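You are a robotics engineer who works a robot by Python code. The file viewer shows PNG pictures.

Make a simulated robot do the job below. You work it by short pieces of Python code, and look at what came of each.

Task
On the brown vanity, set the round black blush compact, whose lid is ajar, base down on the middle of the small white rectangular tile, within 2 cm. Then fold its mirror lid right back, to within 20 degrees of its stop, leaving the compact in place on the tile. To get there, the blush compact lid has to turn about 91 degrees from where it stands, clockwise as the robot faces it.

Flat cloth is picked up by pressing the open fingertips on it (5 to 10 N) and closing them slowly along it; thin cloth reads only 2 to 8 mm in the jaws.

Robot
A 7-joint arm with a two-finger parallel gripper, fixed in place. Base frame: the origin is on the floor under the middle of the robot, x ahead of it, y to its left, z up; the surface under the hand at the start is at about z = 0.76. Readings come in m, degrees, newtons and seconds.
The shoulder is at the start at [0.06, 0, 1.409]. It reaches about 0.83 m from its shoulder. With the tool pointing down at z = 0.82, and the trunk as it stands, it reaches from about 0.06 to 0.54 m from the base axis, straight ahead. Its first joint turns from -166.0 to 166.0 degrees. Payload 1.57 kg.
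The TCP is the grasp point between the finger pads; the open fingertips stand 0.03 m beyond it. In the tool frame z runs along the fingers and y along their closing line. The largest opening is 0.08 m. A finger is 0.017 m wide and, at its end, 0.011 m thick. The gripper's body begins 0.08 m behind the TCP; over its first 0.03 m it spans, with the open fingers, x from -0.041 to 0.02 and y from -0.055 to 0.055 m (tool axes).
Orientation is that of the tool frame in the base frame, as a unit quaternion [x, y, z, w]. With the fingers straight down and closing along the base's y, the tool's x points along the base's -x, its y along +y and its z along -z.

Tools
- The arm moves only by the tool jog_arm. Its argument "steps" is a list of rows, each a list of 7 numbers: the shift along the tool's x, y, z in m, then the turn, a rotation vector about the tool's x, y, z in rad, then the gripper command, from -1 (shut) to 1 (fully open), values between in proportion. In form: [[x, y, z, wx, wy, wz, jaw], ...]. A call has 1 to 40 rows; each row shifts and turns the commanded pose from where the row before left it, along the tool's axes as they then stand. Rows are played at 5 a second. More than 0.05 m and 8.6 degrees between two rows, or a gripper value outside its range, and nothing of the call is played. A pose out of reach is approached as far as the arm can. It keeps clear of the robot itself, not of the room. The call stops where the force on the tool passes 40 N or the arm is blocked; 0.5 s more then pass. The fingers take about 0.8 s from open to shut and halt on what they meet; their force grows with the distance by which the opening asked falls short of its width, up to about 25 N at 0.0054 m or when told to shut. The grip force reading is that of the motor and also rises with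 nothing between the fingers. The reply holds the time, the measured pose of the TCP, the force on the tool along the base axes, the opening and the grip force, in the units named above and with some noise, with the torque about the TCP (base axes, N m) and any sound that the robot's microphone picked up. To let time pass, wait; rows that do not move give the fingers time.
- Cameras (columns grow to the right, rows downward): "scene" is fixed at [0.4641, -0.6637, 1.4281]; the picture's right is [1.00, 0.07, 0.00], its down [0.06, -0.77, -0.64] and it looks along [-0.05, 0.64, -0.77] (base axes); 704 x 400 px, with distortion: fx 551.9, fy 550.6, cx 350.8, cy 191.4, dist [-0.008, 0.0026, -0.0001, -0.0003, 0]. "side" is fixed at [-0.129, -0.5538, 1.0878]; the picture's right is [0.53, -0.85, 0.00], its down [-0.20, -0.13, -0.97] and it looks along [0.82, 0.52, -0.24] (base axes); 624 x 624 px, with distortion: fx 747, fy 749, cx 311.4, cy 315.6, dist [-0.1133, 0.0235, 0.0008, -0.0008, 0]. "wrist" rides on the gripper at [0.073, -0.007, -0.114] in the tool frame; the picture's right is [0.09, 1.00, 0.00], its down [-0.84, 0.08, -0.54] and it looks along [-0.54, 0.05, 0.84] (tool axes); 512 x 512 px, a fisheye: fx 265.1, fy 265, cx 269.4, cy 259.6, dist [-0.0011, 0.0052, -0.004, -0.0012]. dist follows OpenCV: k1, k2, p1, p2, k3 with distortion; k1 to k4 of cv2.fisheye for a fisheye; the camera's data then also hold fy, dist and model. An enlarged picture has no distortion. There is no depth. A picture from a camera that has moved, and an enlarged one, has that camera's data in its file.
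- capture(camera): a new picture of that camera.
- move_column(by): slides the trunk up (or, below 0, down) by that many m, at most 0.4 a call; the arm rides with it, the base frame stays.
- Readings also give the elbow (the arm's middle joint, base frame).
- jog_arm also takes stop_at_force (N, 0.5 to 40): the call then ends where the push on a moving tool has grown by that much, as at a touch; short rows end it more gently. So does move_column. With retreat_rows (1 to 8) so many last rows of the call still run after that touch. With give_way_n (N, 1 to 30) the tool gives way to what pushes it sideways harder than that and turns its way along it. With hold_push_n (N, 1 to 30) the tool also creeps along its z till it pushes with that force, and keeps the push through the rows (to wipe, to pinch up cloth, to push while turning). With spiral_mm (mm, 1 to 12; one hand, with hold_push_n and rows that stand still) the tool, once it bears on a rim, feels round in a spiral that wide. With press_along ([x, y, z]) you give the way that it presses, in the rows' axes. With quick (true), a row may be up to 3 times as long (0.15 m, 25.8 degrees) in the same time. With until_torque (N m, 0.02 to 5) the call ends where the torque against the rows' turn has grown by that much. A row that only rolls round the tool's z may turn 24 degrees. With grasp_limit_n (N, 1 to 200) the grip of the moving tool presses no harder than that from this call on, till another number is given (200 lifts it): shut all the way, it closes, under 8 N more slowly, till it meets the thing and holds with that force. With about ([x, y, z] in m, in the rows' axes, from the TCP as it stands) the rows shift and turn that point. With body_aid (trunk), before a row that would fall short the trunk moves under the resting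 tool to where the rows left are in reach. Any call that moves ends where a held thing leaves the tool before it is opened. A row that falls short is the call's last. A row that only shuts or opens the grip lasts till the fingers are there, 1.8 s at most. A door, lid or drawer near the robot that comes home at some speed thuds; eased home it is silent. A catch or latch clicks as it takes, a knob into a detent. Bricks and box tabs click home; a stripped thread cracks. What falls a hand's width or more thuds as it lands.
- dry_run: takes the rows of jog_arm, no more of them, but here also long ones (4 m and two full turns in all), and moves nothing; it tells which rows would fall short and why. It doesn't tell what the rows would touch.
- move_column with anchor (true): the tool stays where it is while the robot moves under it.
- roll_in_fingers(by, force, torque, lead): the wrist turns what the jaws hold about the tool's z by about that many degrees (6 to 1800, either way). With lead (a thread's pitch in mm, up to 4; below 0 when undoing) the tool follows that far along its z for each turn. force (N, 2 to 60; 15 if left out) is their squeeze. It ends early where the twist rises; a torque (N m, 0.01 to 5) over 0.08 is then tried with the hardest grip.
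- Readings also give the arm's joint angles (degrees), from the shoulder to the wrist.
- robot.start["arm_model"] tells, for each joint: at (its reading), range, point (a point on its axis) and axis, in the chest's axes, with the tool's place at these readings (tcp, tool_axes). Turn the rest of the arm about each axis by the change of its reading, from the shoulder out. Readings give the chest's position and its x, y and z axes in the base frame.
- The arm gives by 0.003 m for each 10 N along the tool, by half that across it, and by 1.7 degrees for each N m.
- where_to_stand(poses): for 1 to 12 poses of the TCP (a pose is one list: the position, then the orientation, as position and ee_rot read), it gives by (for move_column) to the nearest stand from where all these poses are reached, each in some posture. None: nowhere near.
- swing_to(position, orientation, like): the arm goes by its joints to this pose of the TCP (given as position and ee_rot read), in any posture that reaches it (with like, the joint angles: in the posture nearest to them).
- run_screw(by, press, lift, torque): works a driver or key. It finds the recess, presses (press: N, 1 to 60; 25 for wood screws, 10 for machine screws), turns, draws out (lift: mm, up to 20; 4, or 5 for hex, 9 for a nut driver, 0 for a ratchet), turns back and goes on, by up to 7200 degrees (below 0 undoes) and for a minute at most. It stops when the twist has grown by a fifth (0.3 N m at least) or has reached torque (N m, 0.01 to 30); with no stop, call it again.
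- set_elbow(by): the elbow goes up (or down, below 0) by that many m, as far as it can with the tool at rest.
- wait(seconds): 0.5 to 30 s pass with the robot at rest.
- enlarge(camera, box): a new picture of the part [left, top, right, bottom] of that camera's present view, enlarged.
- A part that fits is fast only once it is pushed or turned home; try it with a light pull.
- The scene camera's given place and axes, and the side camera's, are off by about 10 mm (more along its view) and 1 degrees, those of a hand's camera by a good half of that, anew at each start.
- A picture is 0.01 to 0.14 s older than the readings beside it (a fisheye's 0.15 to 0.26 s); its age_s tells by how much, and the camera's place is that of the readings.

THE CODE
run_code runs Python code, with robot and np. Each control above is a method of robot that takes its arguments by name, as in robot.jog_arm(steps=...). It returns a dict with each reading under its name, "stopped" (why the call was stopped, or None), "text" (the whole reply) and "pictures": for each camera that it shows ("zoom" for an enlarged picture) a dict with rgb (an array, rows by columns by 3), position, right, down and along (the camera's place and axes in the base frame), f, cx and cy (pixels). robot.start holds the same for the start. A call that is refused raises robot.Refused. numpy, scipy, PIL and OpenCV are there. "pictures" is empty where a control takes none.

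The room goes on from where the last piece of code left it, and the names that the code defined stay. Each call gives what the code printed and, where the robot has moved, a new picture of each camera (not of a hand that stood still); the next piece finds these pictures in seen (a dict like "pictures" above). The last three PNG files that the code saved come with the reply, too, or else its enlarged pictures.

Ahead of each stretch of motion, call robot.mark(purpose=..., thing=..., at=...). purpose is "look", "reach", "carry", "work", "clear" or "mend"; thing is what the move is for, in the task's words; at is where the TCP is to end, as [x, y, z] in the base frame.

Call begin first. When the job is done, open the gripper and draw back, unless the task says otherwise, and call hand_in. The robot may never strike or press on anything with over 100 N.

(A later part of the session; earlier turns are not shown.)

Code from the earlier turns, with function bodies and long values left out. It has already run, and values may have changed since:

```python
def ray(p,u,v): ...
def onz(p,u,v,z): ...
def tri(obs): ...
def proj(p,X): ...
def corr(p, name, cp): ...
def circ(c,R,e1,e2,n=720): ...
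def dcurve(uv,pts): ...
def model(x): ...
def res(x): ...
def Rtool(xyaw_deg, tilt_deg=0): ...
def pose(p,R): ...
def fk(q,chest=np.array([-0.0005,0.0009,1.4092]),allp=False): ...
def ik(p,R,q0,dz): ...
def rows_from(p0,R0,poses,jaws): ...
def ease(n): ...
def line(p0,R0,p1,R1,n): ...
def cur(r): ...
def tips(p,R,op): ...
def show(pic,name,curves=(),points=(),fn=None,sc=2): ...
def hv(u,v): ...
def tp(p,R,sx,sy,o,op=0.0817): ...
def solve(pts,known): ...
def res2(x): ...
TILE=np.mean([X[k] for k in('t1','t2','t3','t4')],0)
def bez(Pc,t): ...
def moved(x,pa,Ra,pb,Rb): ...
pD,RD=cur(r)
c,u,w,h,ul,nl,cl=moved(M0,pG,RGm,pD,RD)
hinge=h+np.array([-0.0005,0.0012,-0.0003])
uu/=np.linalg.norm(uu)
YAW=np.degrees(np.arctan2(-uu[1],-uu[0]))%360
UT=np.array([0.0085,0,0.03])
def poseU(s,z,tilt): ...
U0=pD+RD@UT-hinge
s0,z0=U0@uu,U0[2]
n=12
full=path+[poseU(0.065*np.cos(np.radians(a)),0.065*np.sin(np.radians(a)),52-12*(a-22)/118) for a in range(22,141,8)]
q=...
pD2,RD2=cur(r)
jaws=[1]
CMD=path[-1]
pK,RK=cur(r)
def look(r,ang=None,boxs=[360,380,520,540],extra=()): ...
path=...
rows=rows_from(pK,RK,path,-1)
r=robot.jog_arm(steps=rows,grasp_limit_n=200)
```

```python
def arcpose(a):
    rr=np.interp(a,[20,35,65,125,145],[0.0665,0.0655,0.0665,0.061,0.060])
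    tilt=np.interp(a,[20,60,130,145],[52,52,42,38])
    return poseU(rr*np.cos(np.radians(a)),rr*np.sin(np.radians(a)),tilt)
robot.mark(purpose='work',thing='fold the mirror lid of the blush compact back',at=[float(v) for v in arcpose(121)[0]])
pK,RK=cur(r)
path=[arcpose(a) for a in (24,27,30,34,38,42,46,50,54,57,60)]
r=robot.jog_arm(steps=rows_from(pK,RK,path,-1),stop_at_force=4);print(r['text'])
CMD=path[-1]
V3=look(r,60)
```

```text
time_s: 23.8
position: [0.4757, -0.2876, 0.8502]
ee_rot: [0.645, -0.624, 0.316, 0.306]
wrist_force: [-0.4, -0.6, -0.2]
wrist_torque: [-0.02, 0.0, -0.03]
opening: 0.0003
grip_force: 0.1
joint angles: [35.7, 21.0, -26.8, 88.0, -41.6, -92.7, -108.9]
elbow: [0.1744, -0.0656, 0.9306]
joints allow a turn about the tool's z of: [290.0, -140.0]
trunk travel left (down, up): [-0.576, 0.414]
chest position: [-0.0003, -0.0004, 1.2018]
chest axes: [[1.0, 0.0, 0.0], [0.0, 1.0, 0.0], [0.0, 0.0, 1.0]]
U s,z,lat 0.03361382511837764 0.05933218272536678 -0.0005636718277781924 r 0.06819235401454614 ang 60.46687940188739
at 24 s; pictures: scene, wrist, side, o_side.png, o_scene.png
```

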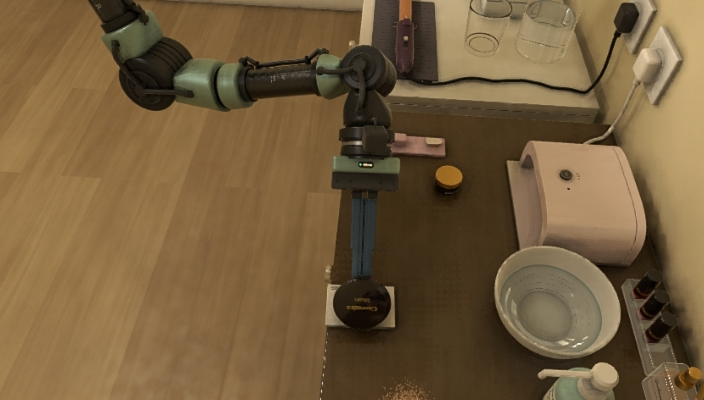

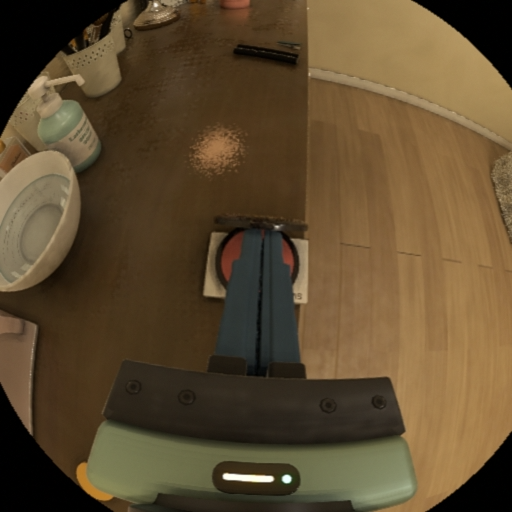

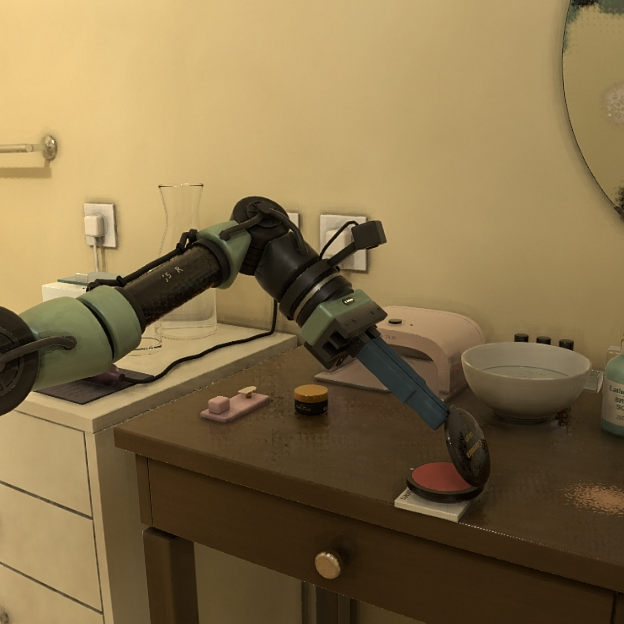

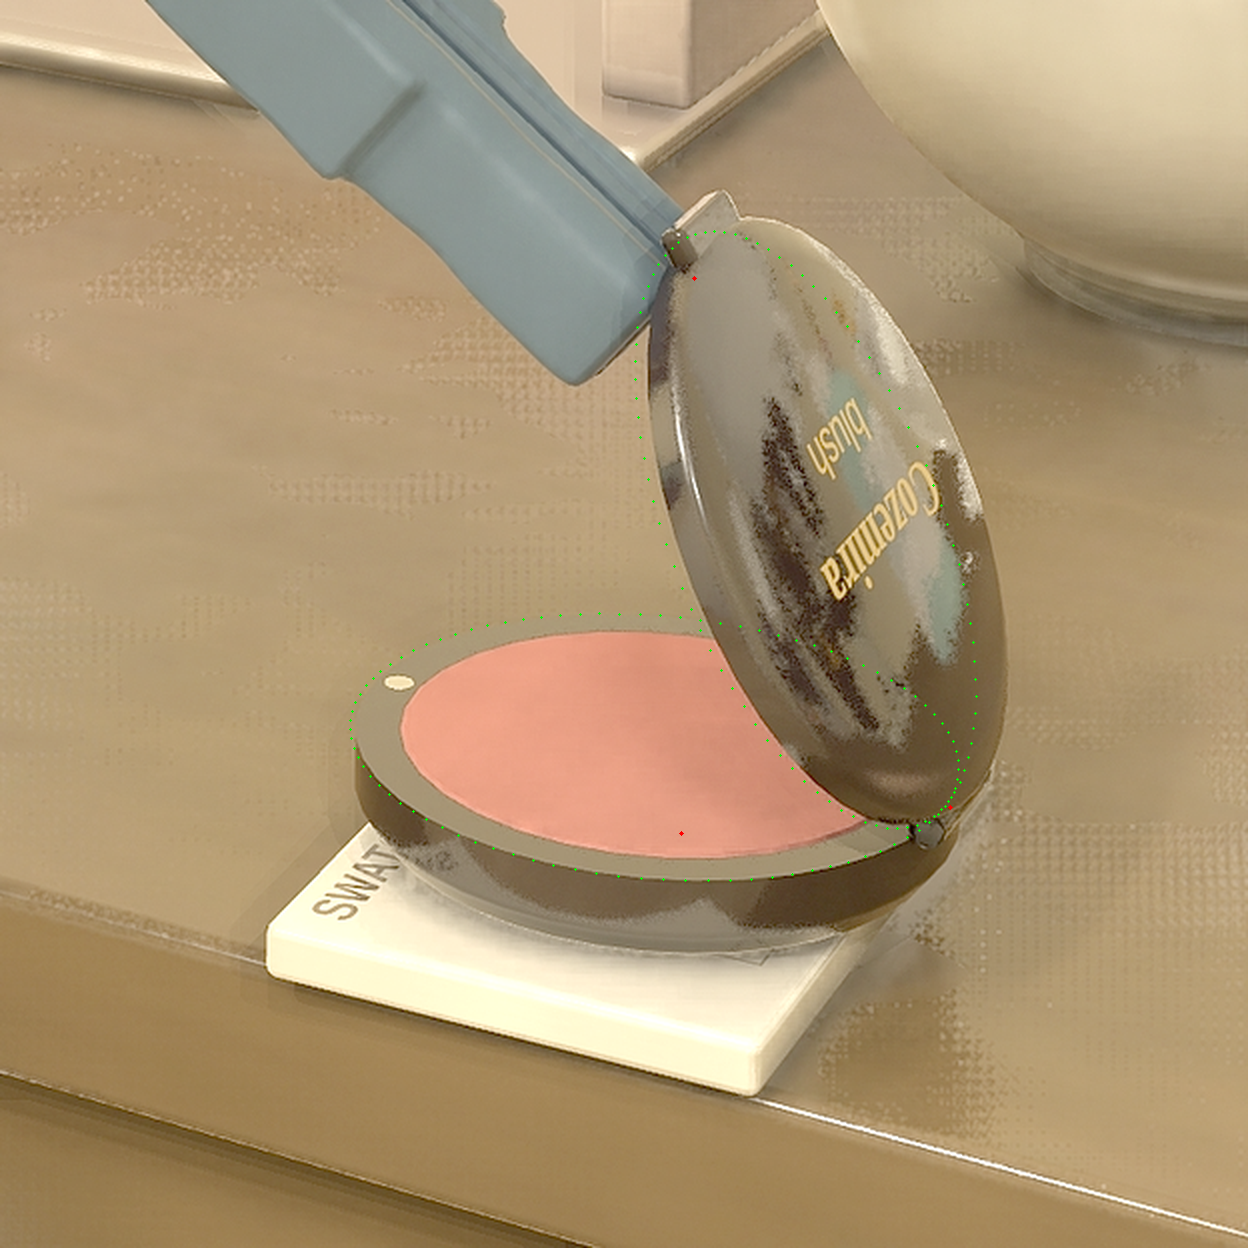

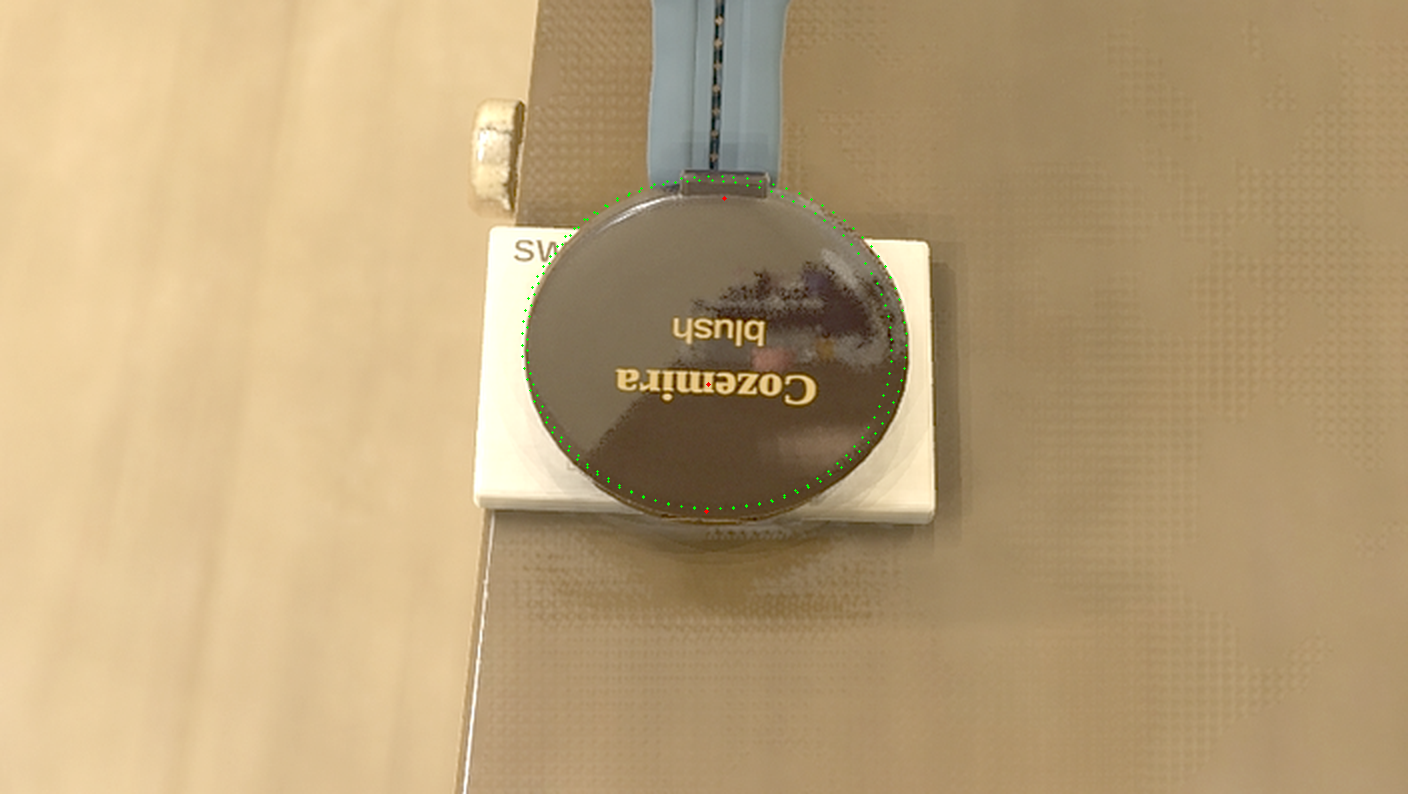

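```python
path=[arcpose(a) for a in (63,67,71,75,79,83,87,91,95,99,102,105,108)]
r=robot.jog_arm(steps=rows_from(*CMD,path,-1),stop_at_force=4);print(r['text'])
CMD=path[-1]
V4=look(r,108,boxs=[385,380,545,540])
```

```text
time_s: 26.9
position: [0.4764, -0.3431, 0.8548]
ee_rot: [0.662, -0.642, 0.279, 0.269]
wrist_force: [0.1, 0.0, -0.1]
wrist_torque: [-0.03, -0.02, -0.01]
opening: 0.0003
grip_force: 0.0
joint angles: [39.5, 26.6, -21.9, 83.7, -32.5, -90.3, -115.8]
elbow: [0.1916, -0.0949, 0.948]
joints allow a turn about the tool's z of: [300.0, -60.0]
trunk travel left (down, up): [-0.576, 0.414]
chest position: [-0.0003, -0.0004, 1.2018]
chest axes: [[1.0, 0.0, 0.0], [0.0, 1.0, 0.0], [0.0, 0.0, 1.0]]
U s,z,lat -0.02032939923705486 0.060670025468329225 0.000954609432218175 r 0.06398543946607918 ang 108.52504449797219
at 27 s; pictures: scene, wrist, side, o_side.png, o_scene.png
```

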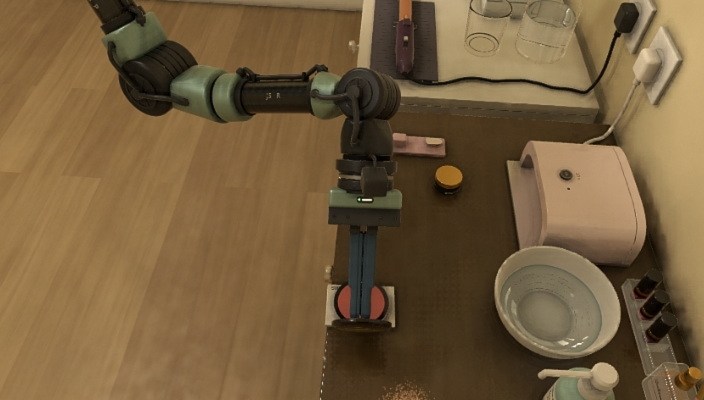

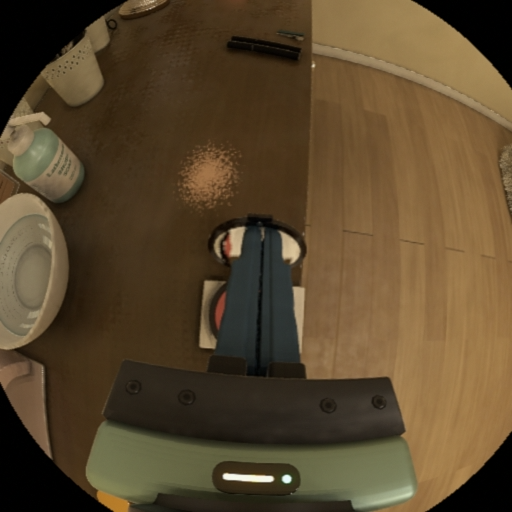

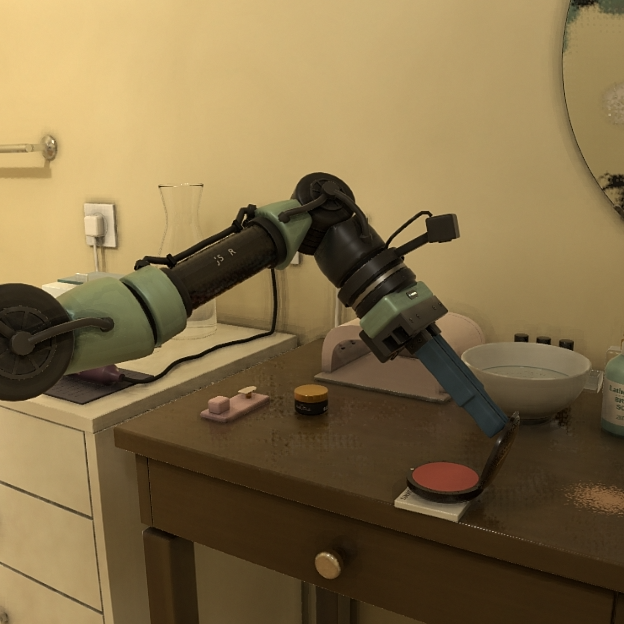

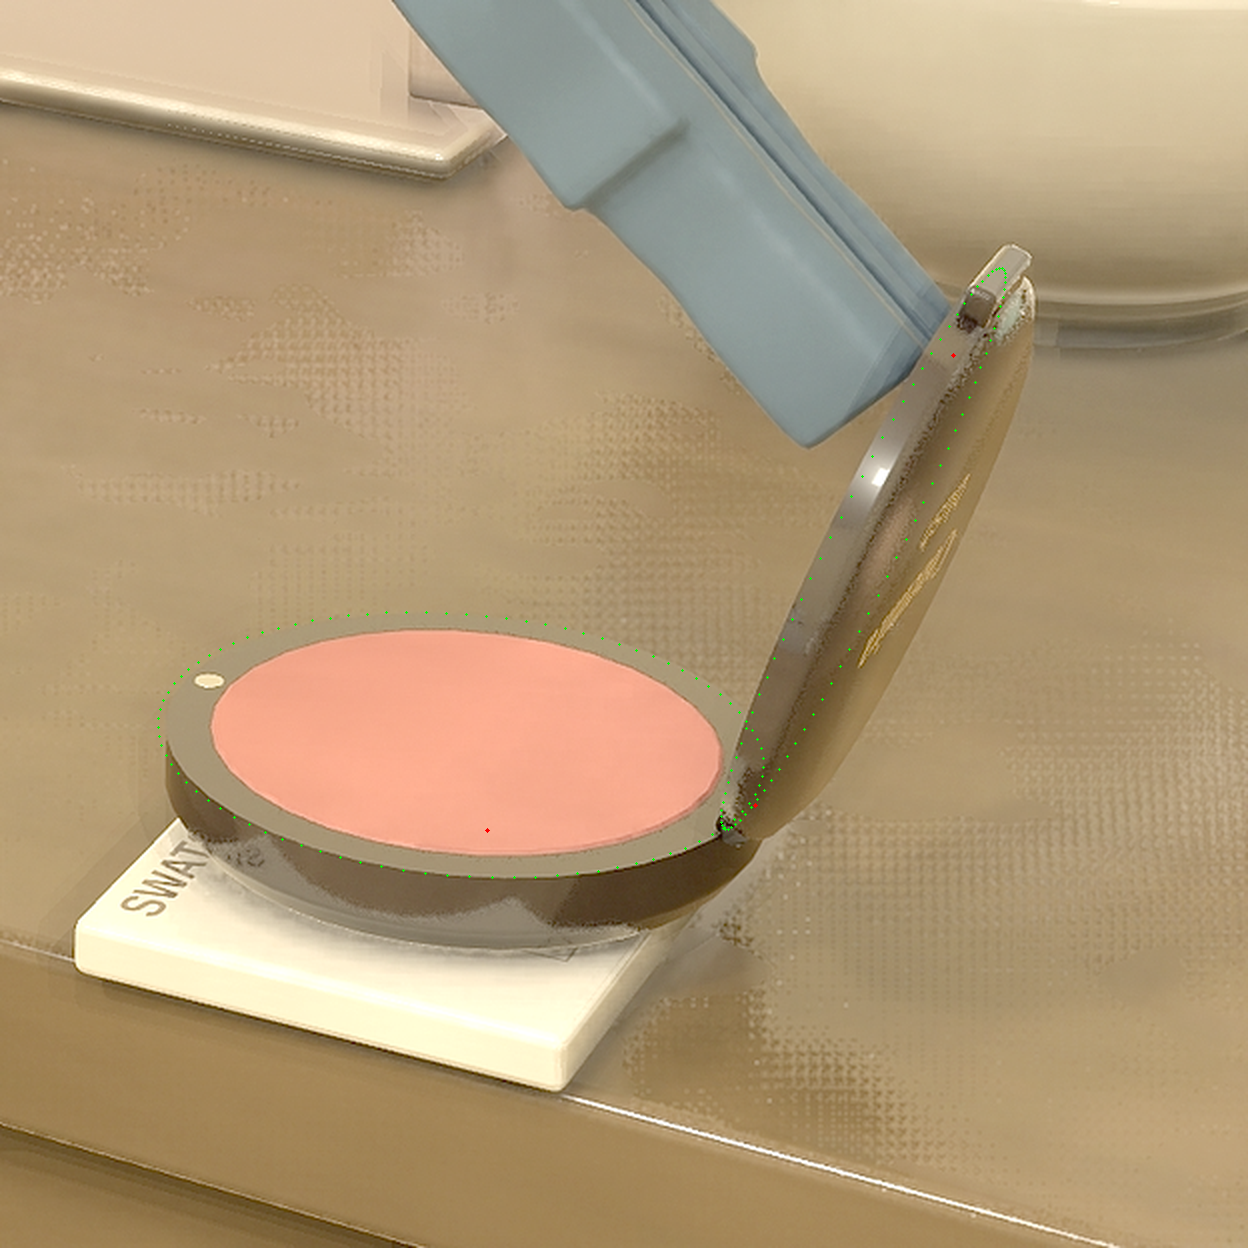

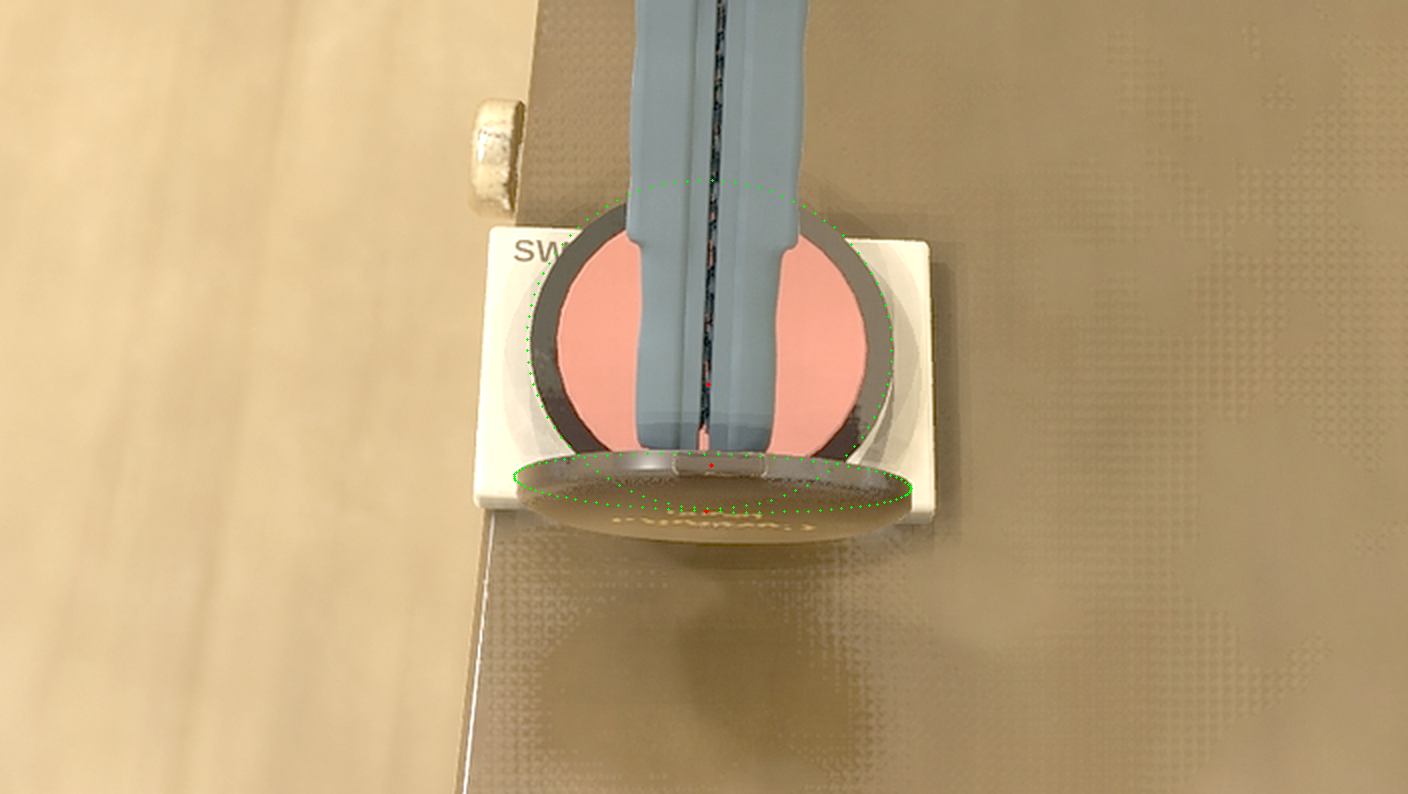

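```python
path=[arcpose(a) for a in (111,114,117,119,121,123)]
r=robot.jog_arm(steps=rows_from(*CMD,path,-1),stop_at_force=2);print(r['text'])
CMD=path[-1]
V5=look(r,122,boxs=[385,380,545,540])
```

```text
time_s: 28.5
position: [0.4785, -0.3572, 0.8491]
ee_rot: [0.669, -0.647, 0.264, 0.255]
wrist_force: [0.2, 0.2, 0.1]
wrist_torque: [0.0, 0.0, 0.02]
opening: 0.0003
grip_force: 0.2
joint angles: [40.3, 28.7, -20.4, 80.3, -29.5, -88.9, -117.0]
elbow: [0.1965, -0.1028, 0.955]
joints allow a turn about the tool's z of: [300.0, -60.0]
trunk travel left (down, up): [-0.576, 0.414]
chest position: [-0.0003, -0.0004, 1.2018]
chest axes: [[1.0, 0.0, 0.0], [0.0, 1.0, 0.0], [0.0, 0.0, 1.0]]
U s,z,lat -0.033813250964944724 0.05376948304984408 -0.0006145322696754639 r 0.06351766091620349 ang 122.16397232345317
at 28 s; pictures: scene, wrist, side, o_side.png, o_scene.png
```

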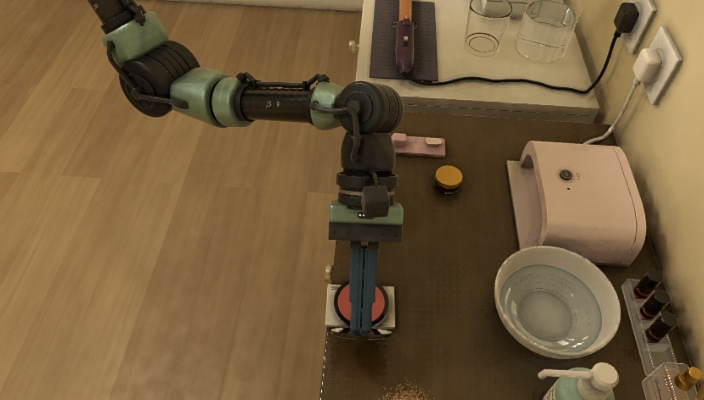

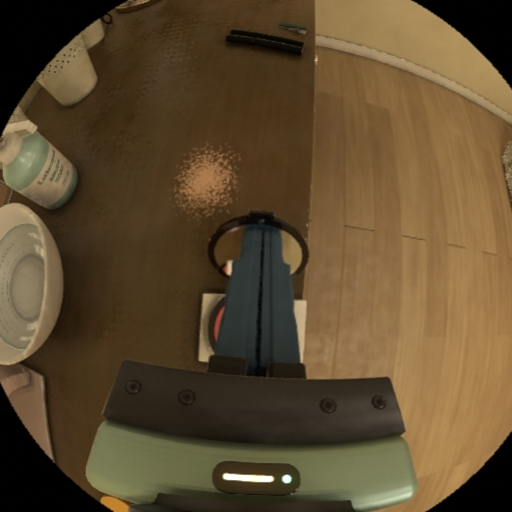

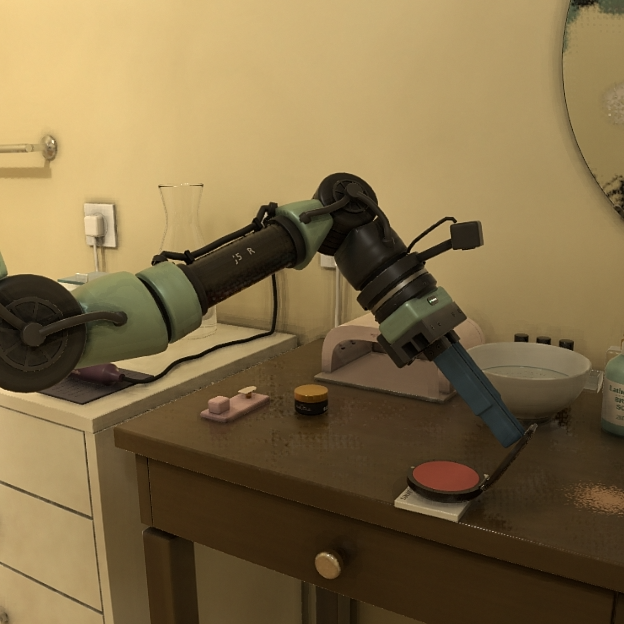

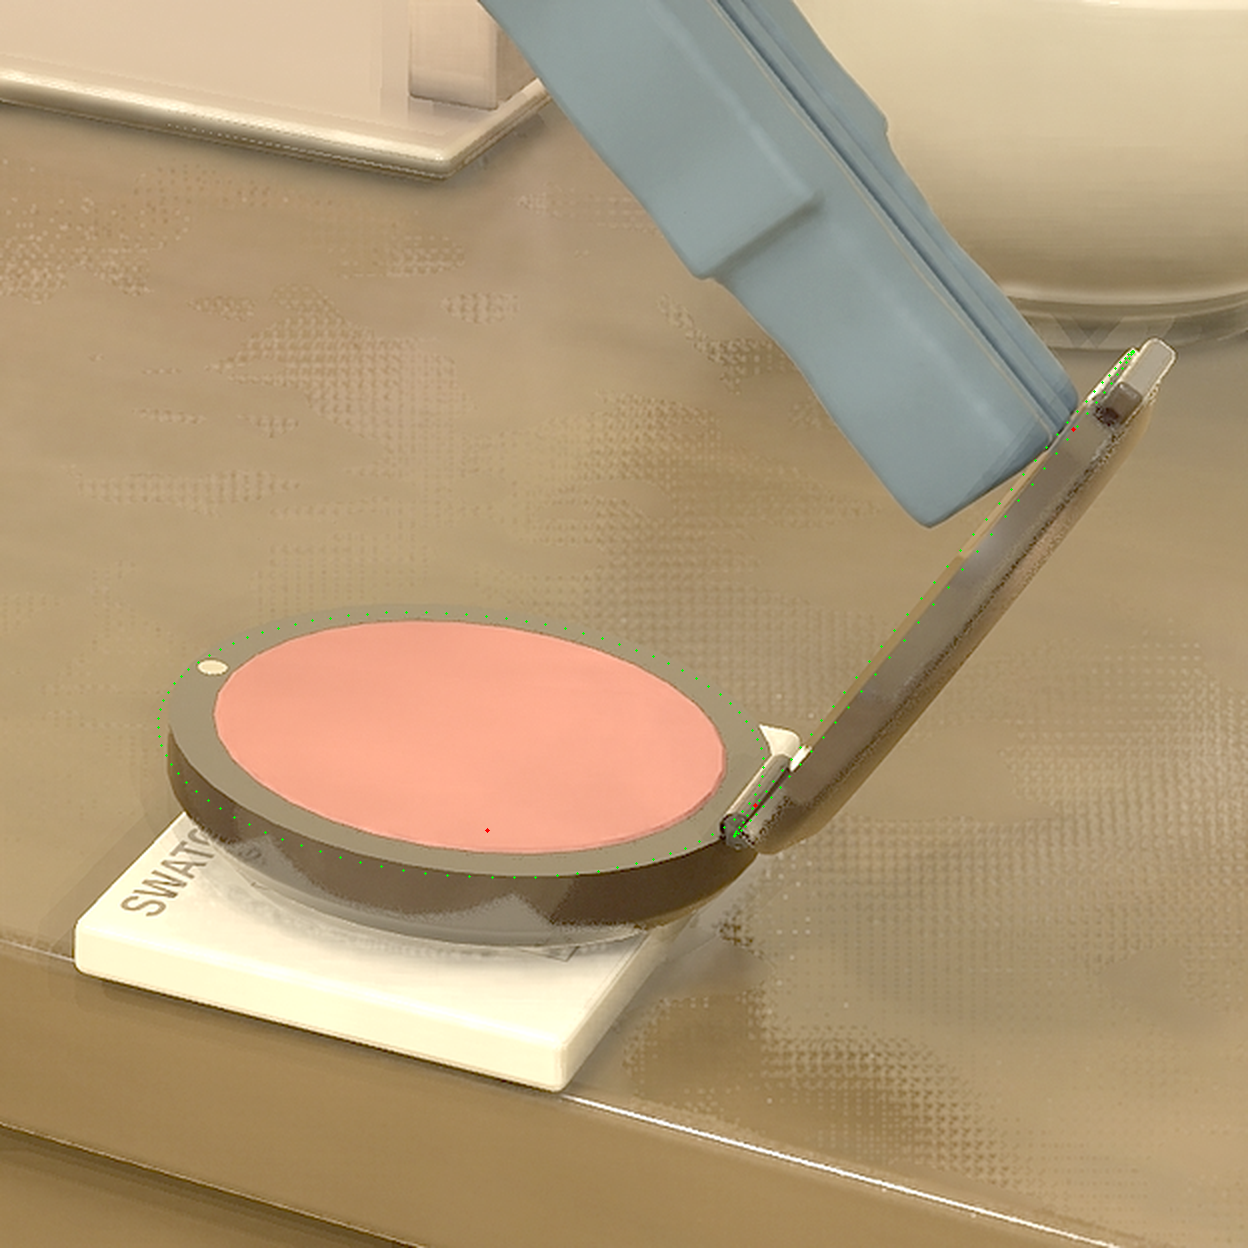

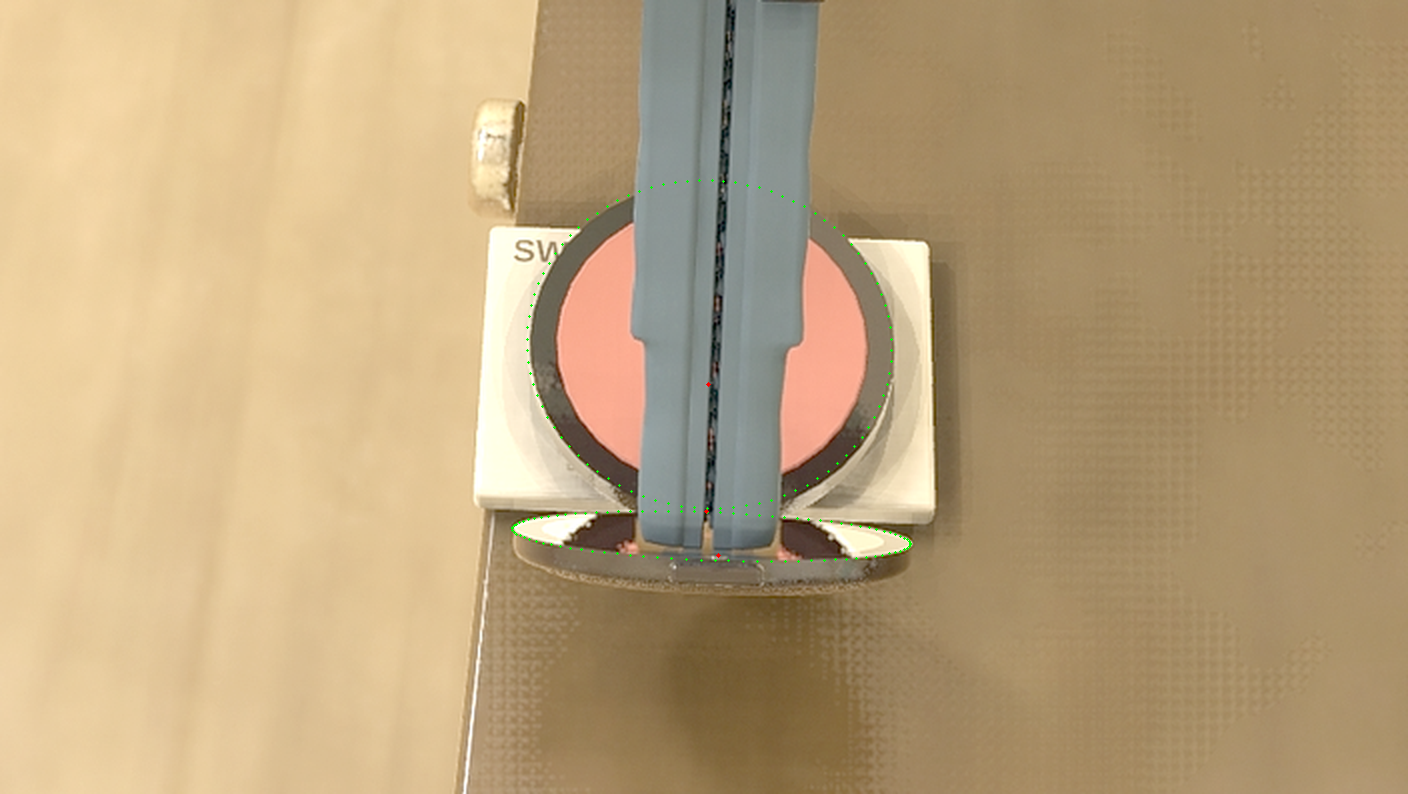

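```python
pe,Re=CMD
a=np.radians(121);back=uu*np.sin(a)+np.array([0,0,-np.cos(a)])
pF=pe+uu*0.085+np.array([0,0,0.085])
path=[(pe+back*d,Re) for d in (0.0015,0.0035,0.007,0.014)]
st=path[-1][0]
for t in ease(6):
    path.append((bez([st,st+back*0.04,pF],min(t,1)),Re))
jaws=[-1,-1,-1,-1,-0.7,-0.3,0.2,0.7,1,1]
rows=rows_from(pe,Re,path,jaws)
print(robot.dry_run(steps=rows)['text'])
robot.mark(purpose='clear',thing='blush compact with its lid folded back',at=[float(v) for v in pF])
r=robot.jog_arm(steps=rows);print(r['text'])
V6=look(r,120,boxs=[385,380,545,540])
```

```text
every row is in reach
time_s: 30.8
position: [0.4726, -0.2718, 0.9336]
ee_rot: [0.669, -0.645, 0.267, 0.253]
wrist_force: [-0.4, 0.4, 0.9]
wrist_torque: [-0.05, -0.03, 0.03]
opening: 0.0801
grip_force: 0.0
joint angles: [34.0, 28.3, -23.1, 99.1, -32.8, -109.5, -120.0]
elbow: [0.2054, -0.0814, 0.9493]
joints allow a turn about the tool's z of: [310.0, -60.0]
trunk travel left (down, up): [-0.576, 0.414]
chest position: [-0.0003, -0.0004, 1.2018]
chest axes: [[1.0, 0.0, 0.0], [0.0, 1.0, 0.0], [0.0, 0.0, 1.0]]
U s,z,lat 0.05171445457366504 0.13833554914959778 0.0016253752701376998 r 0.1476858455315622 ang 69.50257565583927
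at 31 s; pictures: scene, wrist, side, o_side.png, o_scene.png
```

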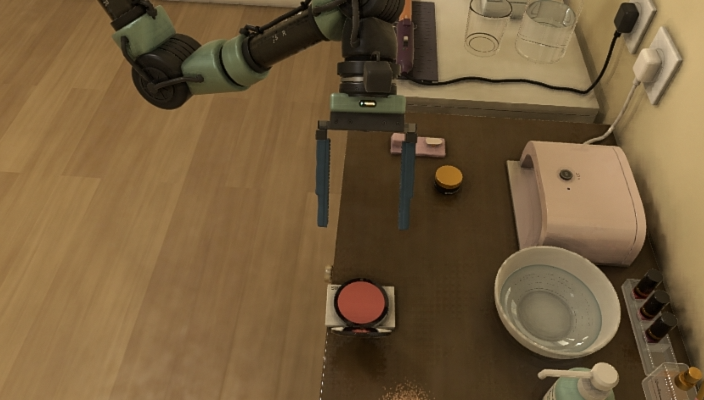

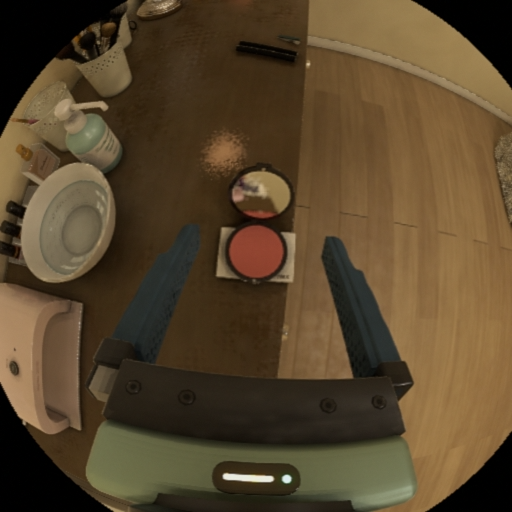

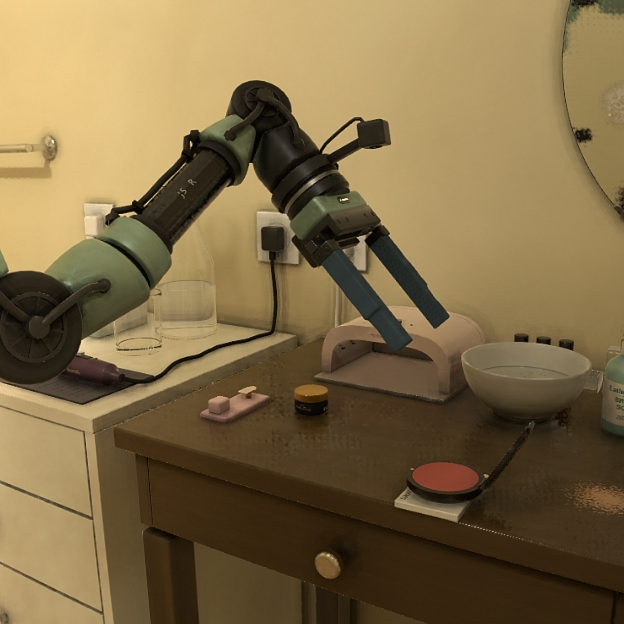

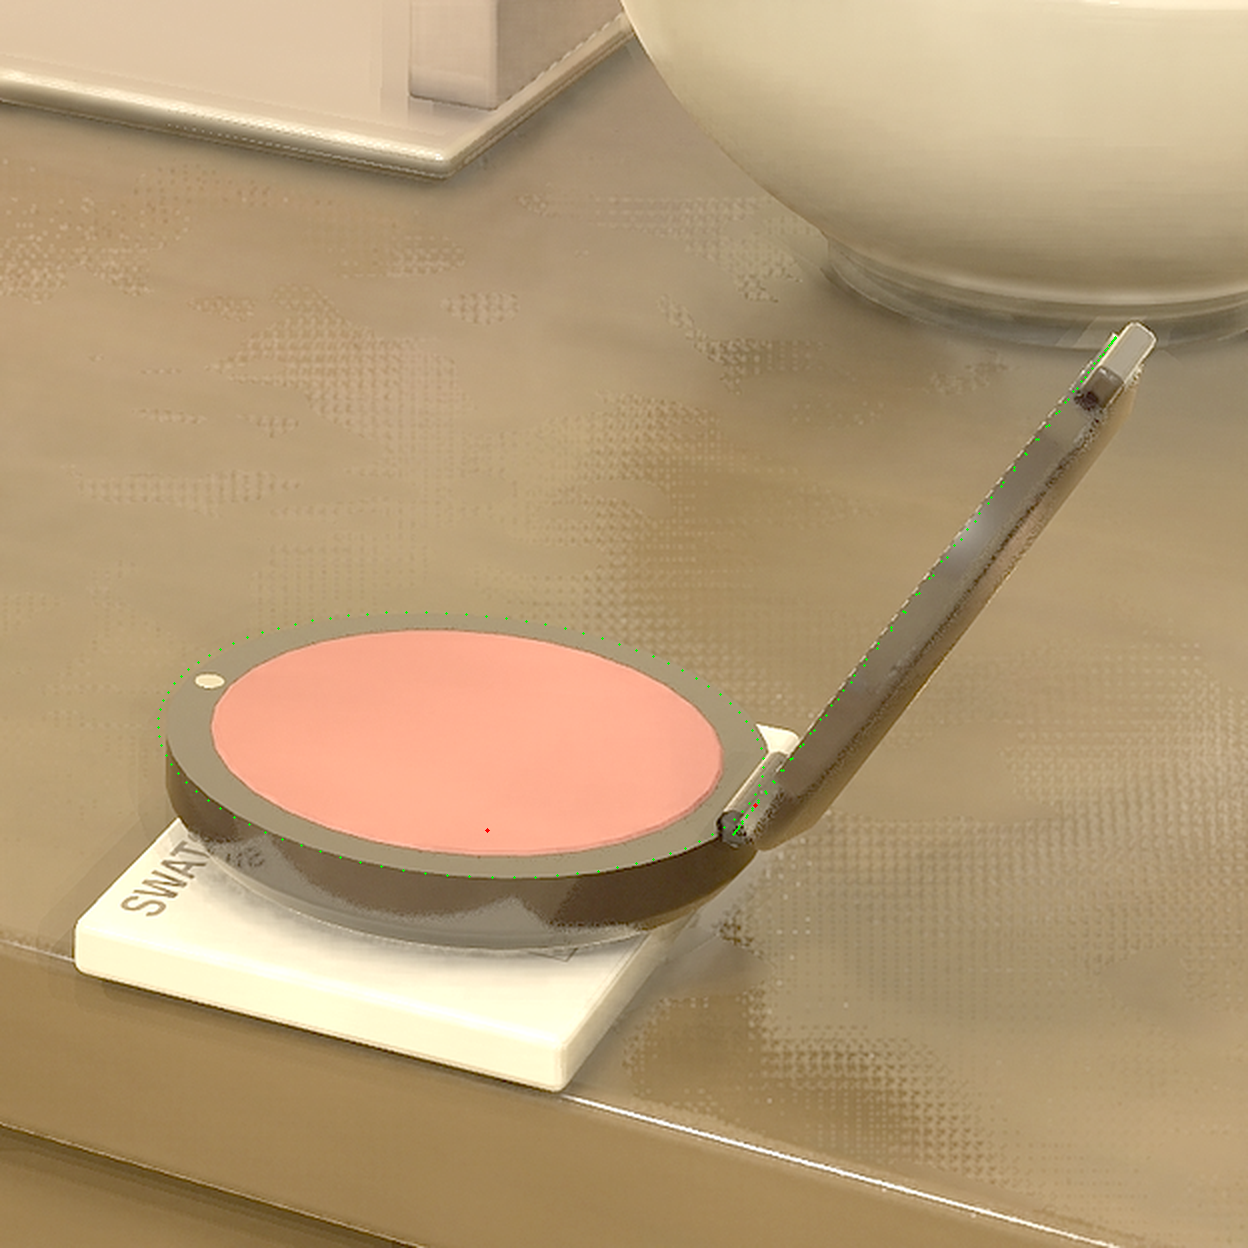

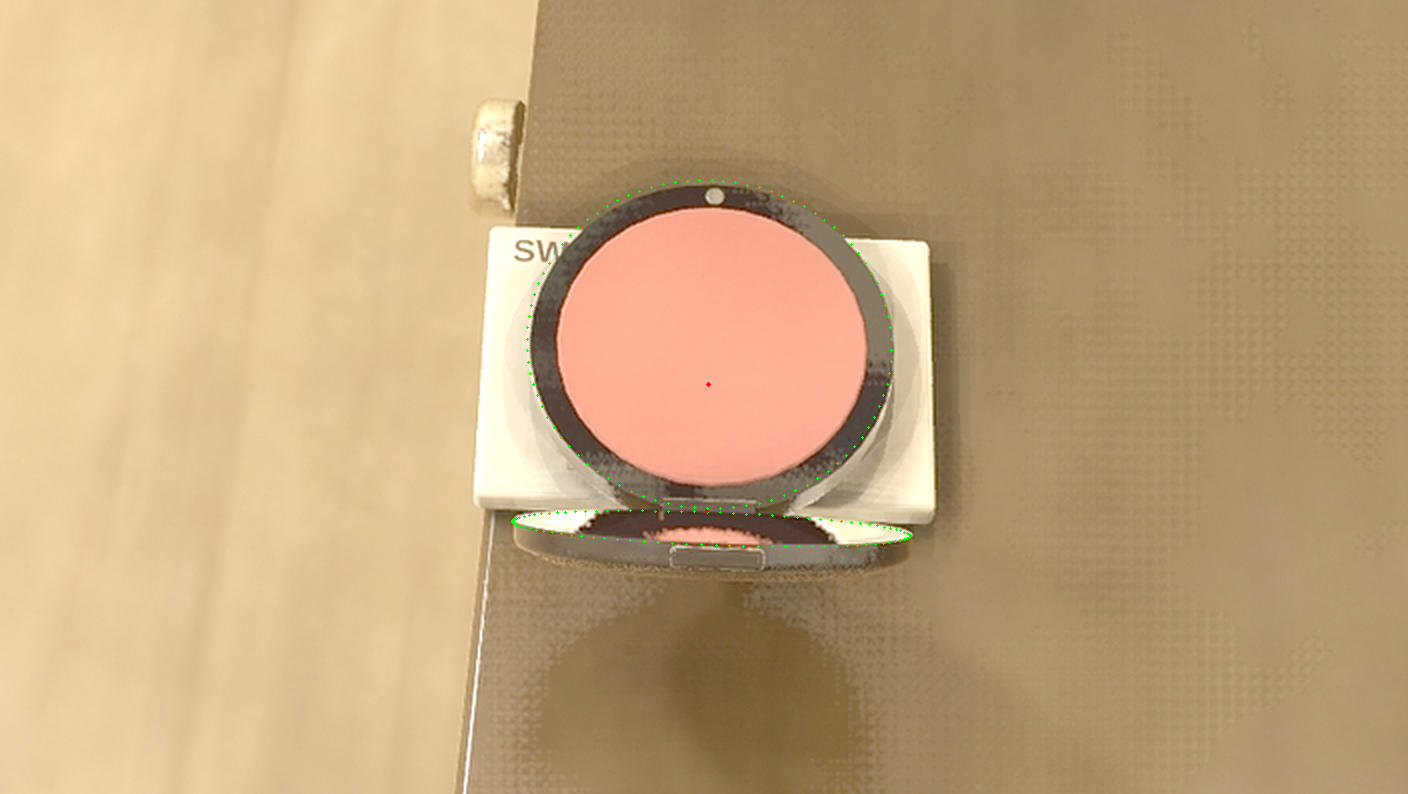

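Request:
hand_in()

```text
Handed in.
```

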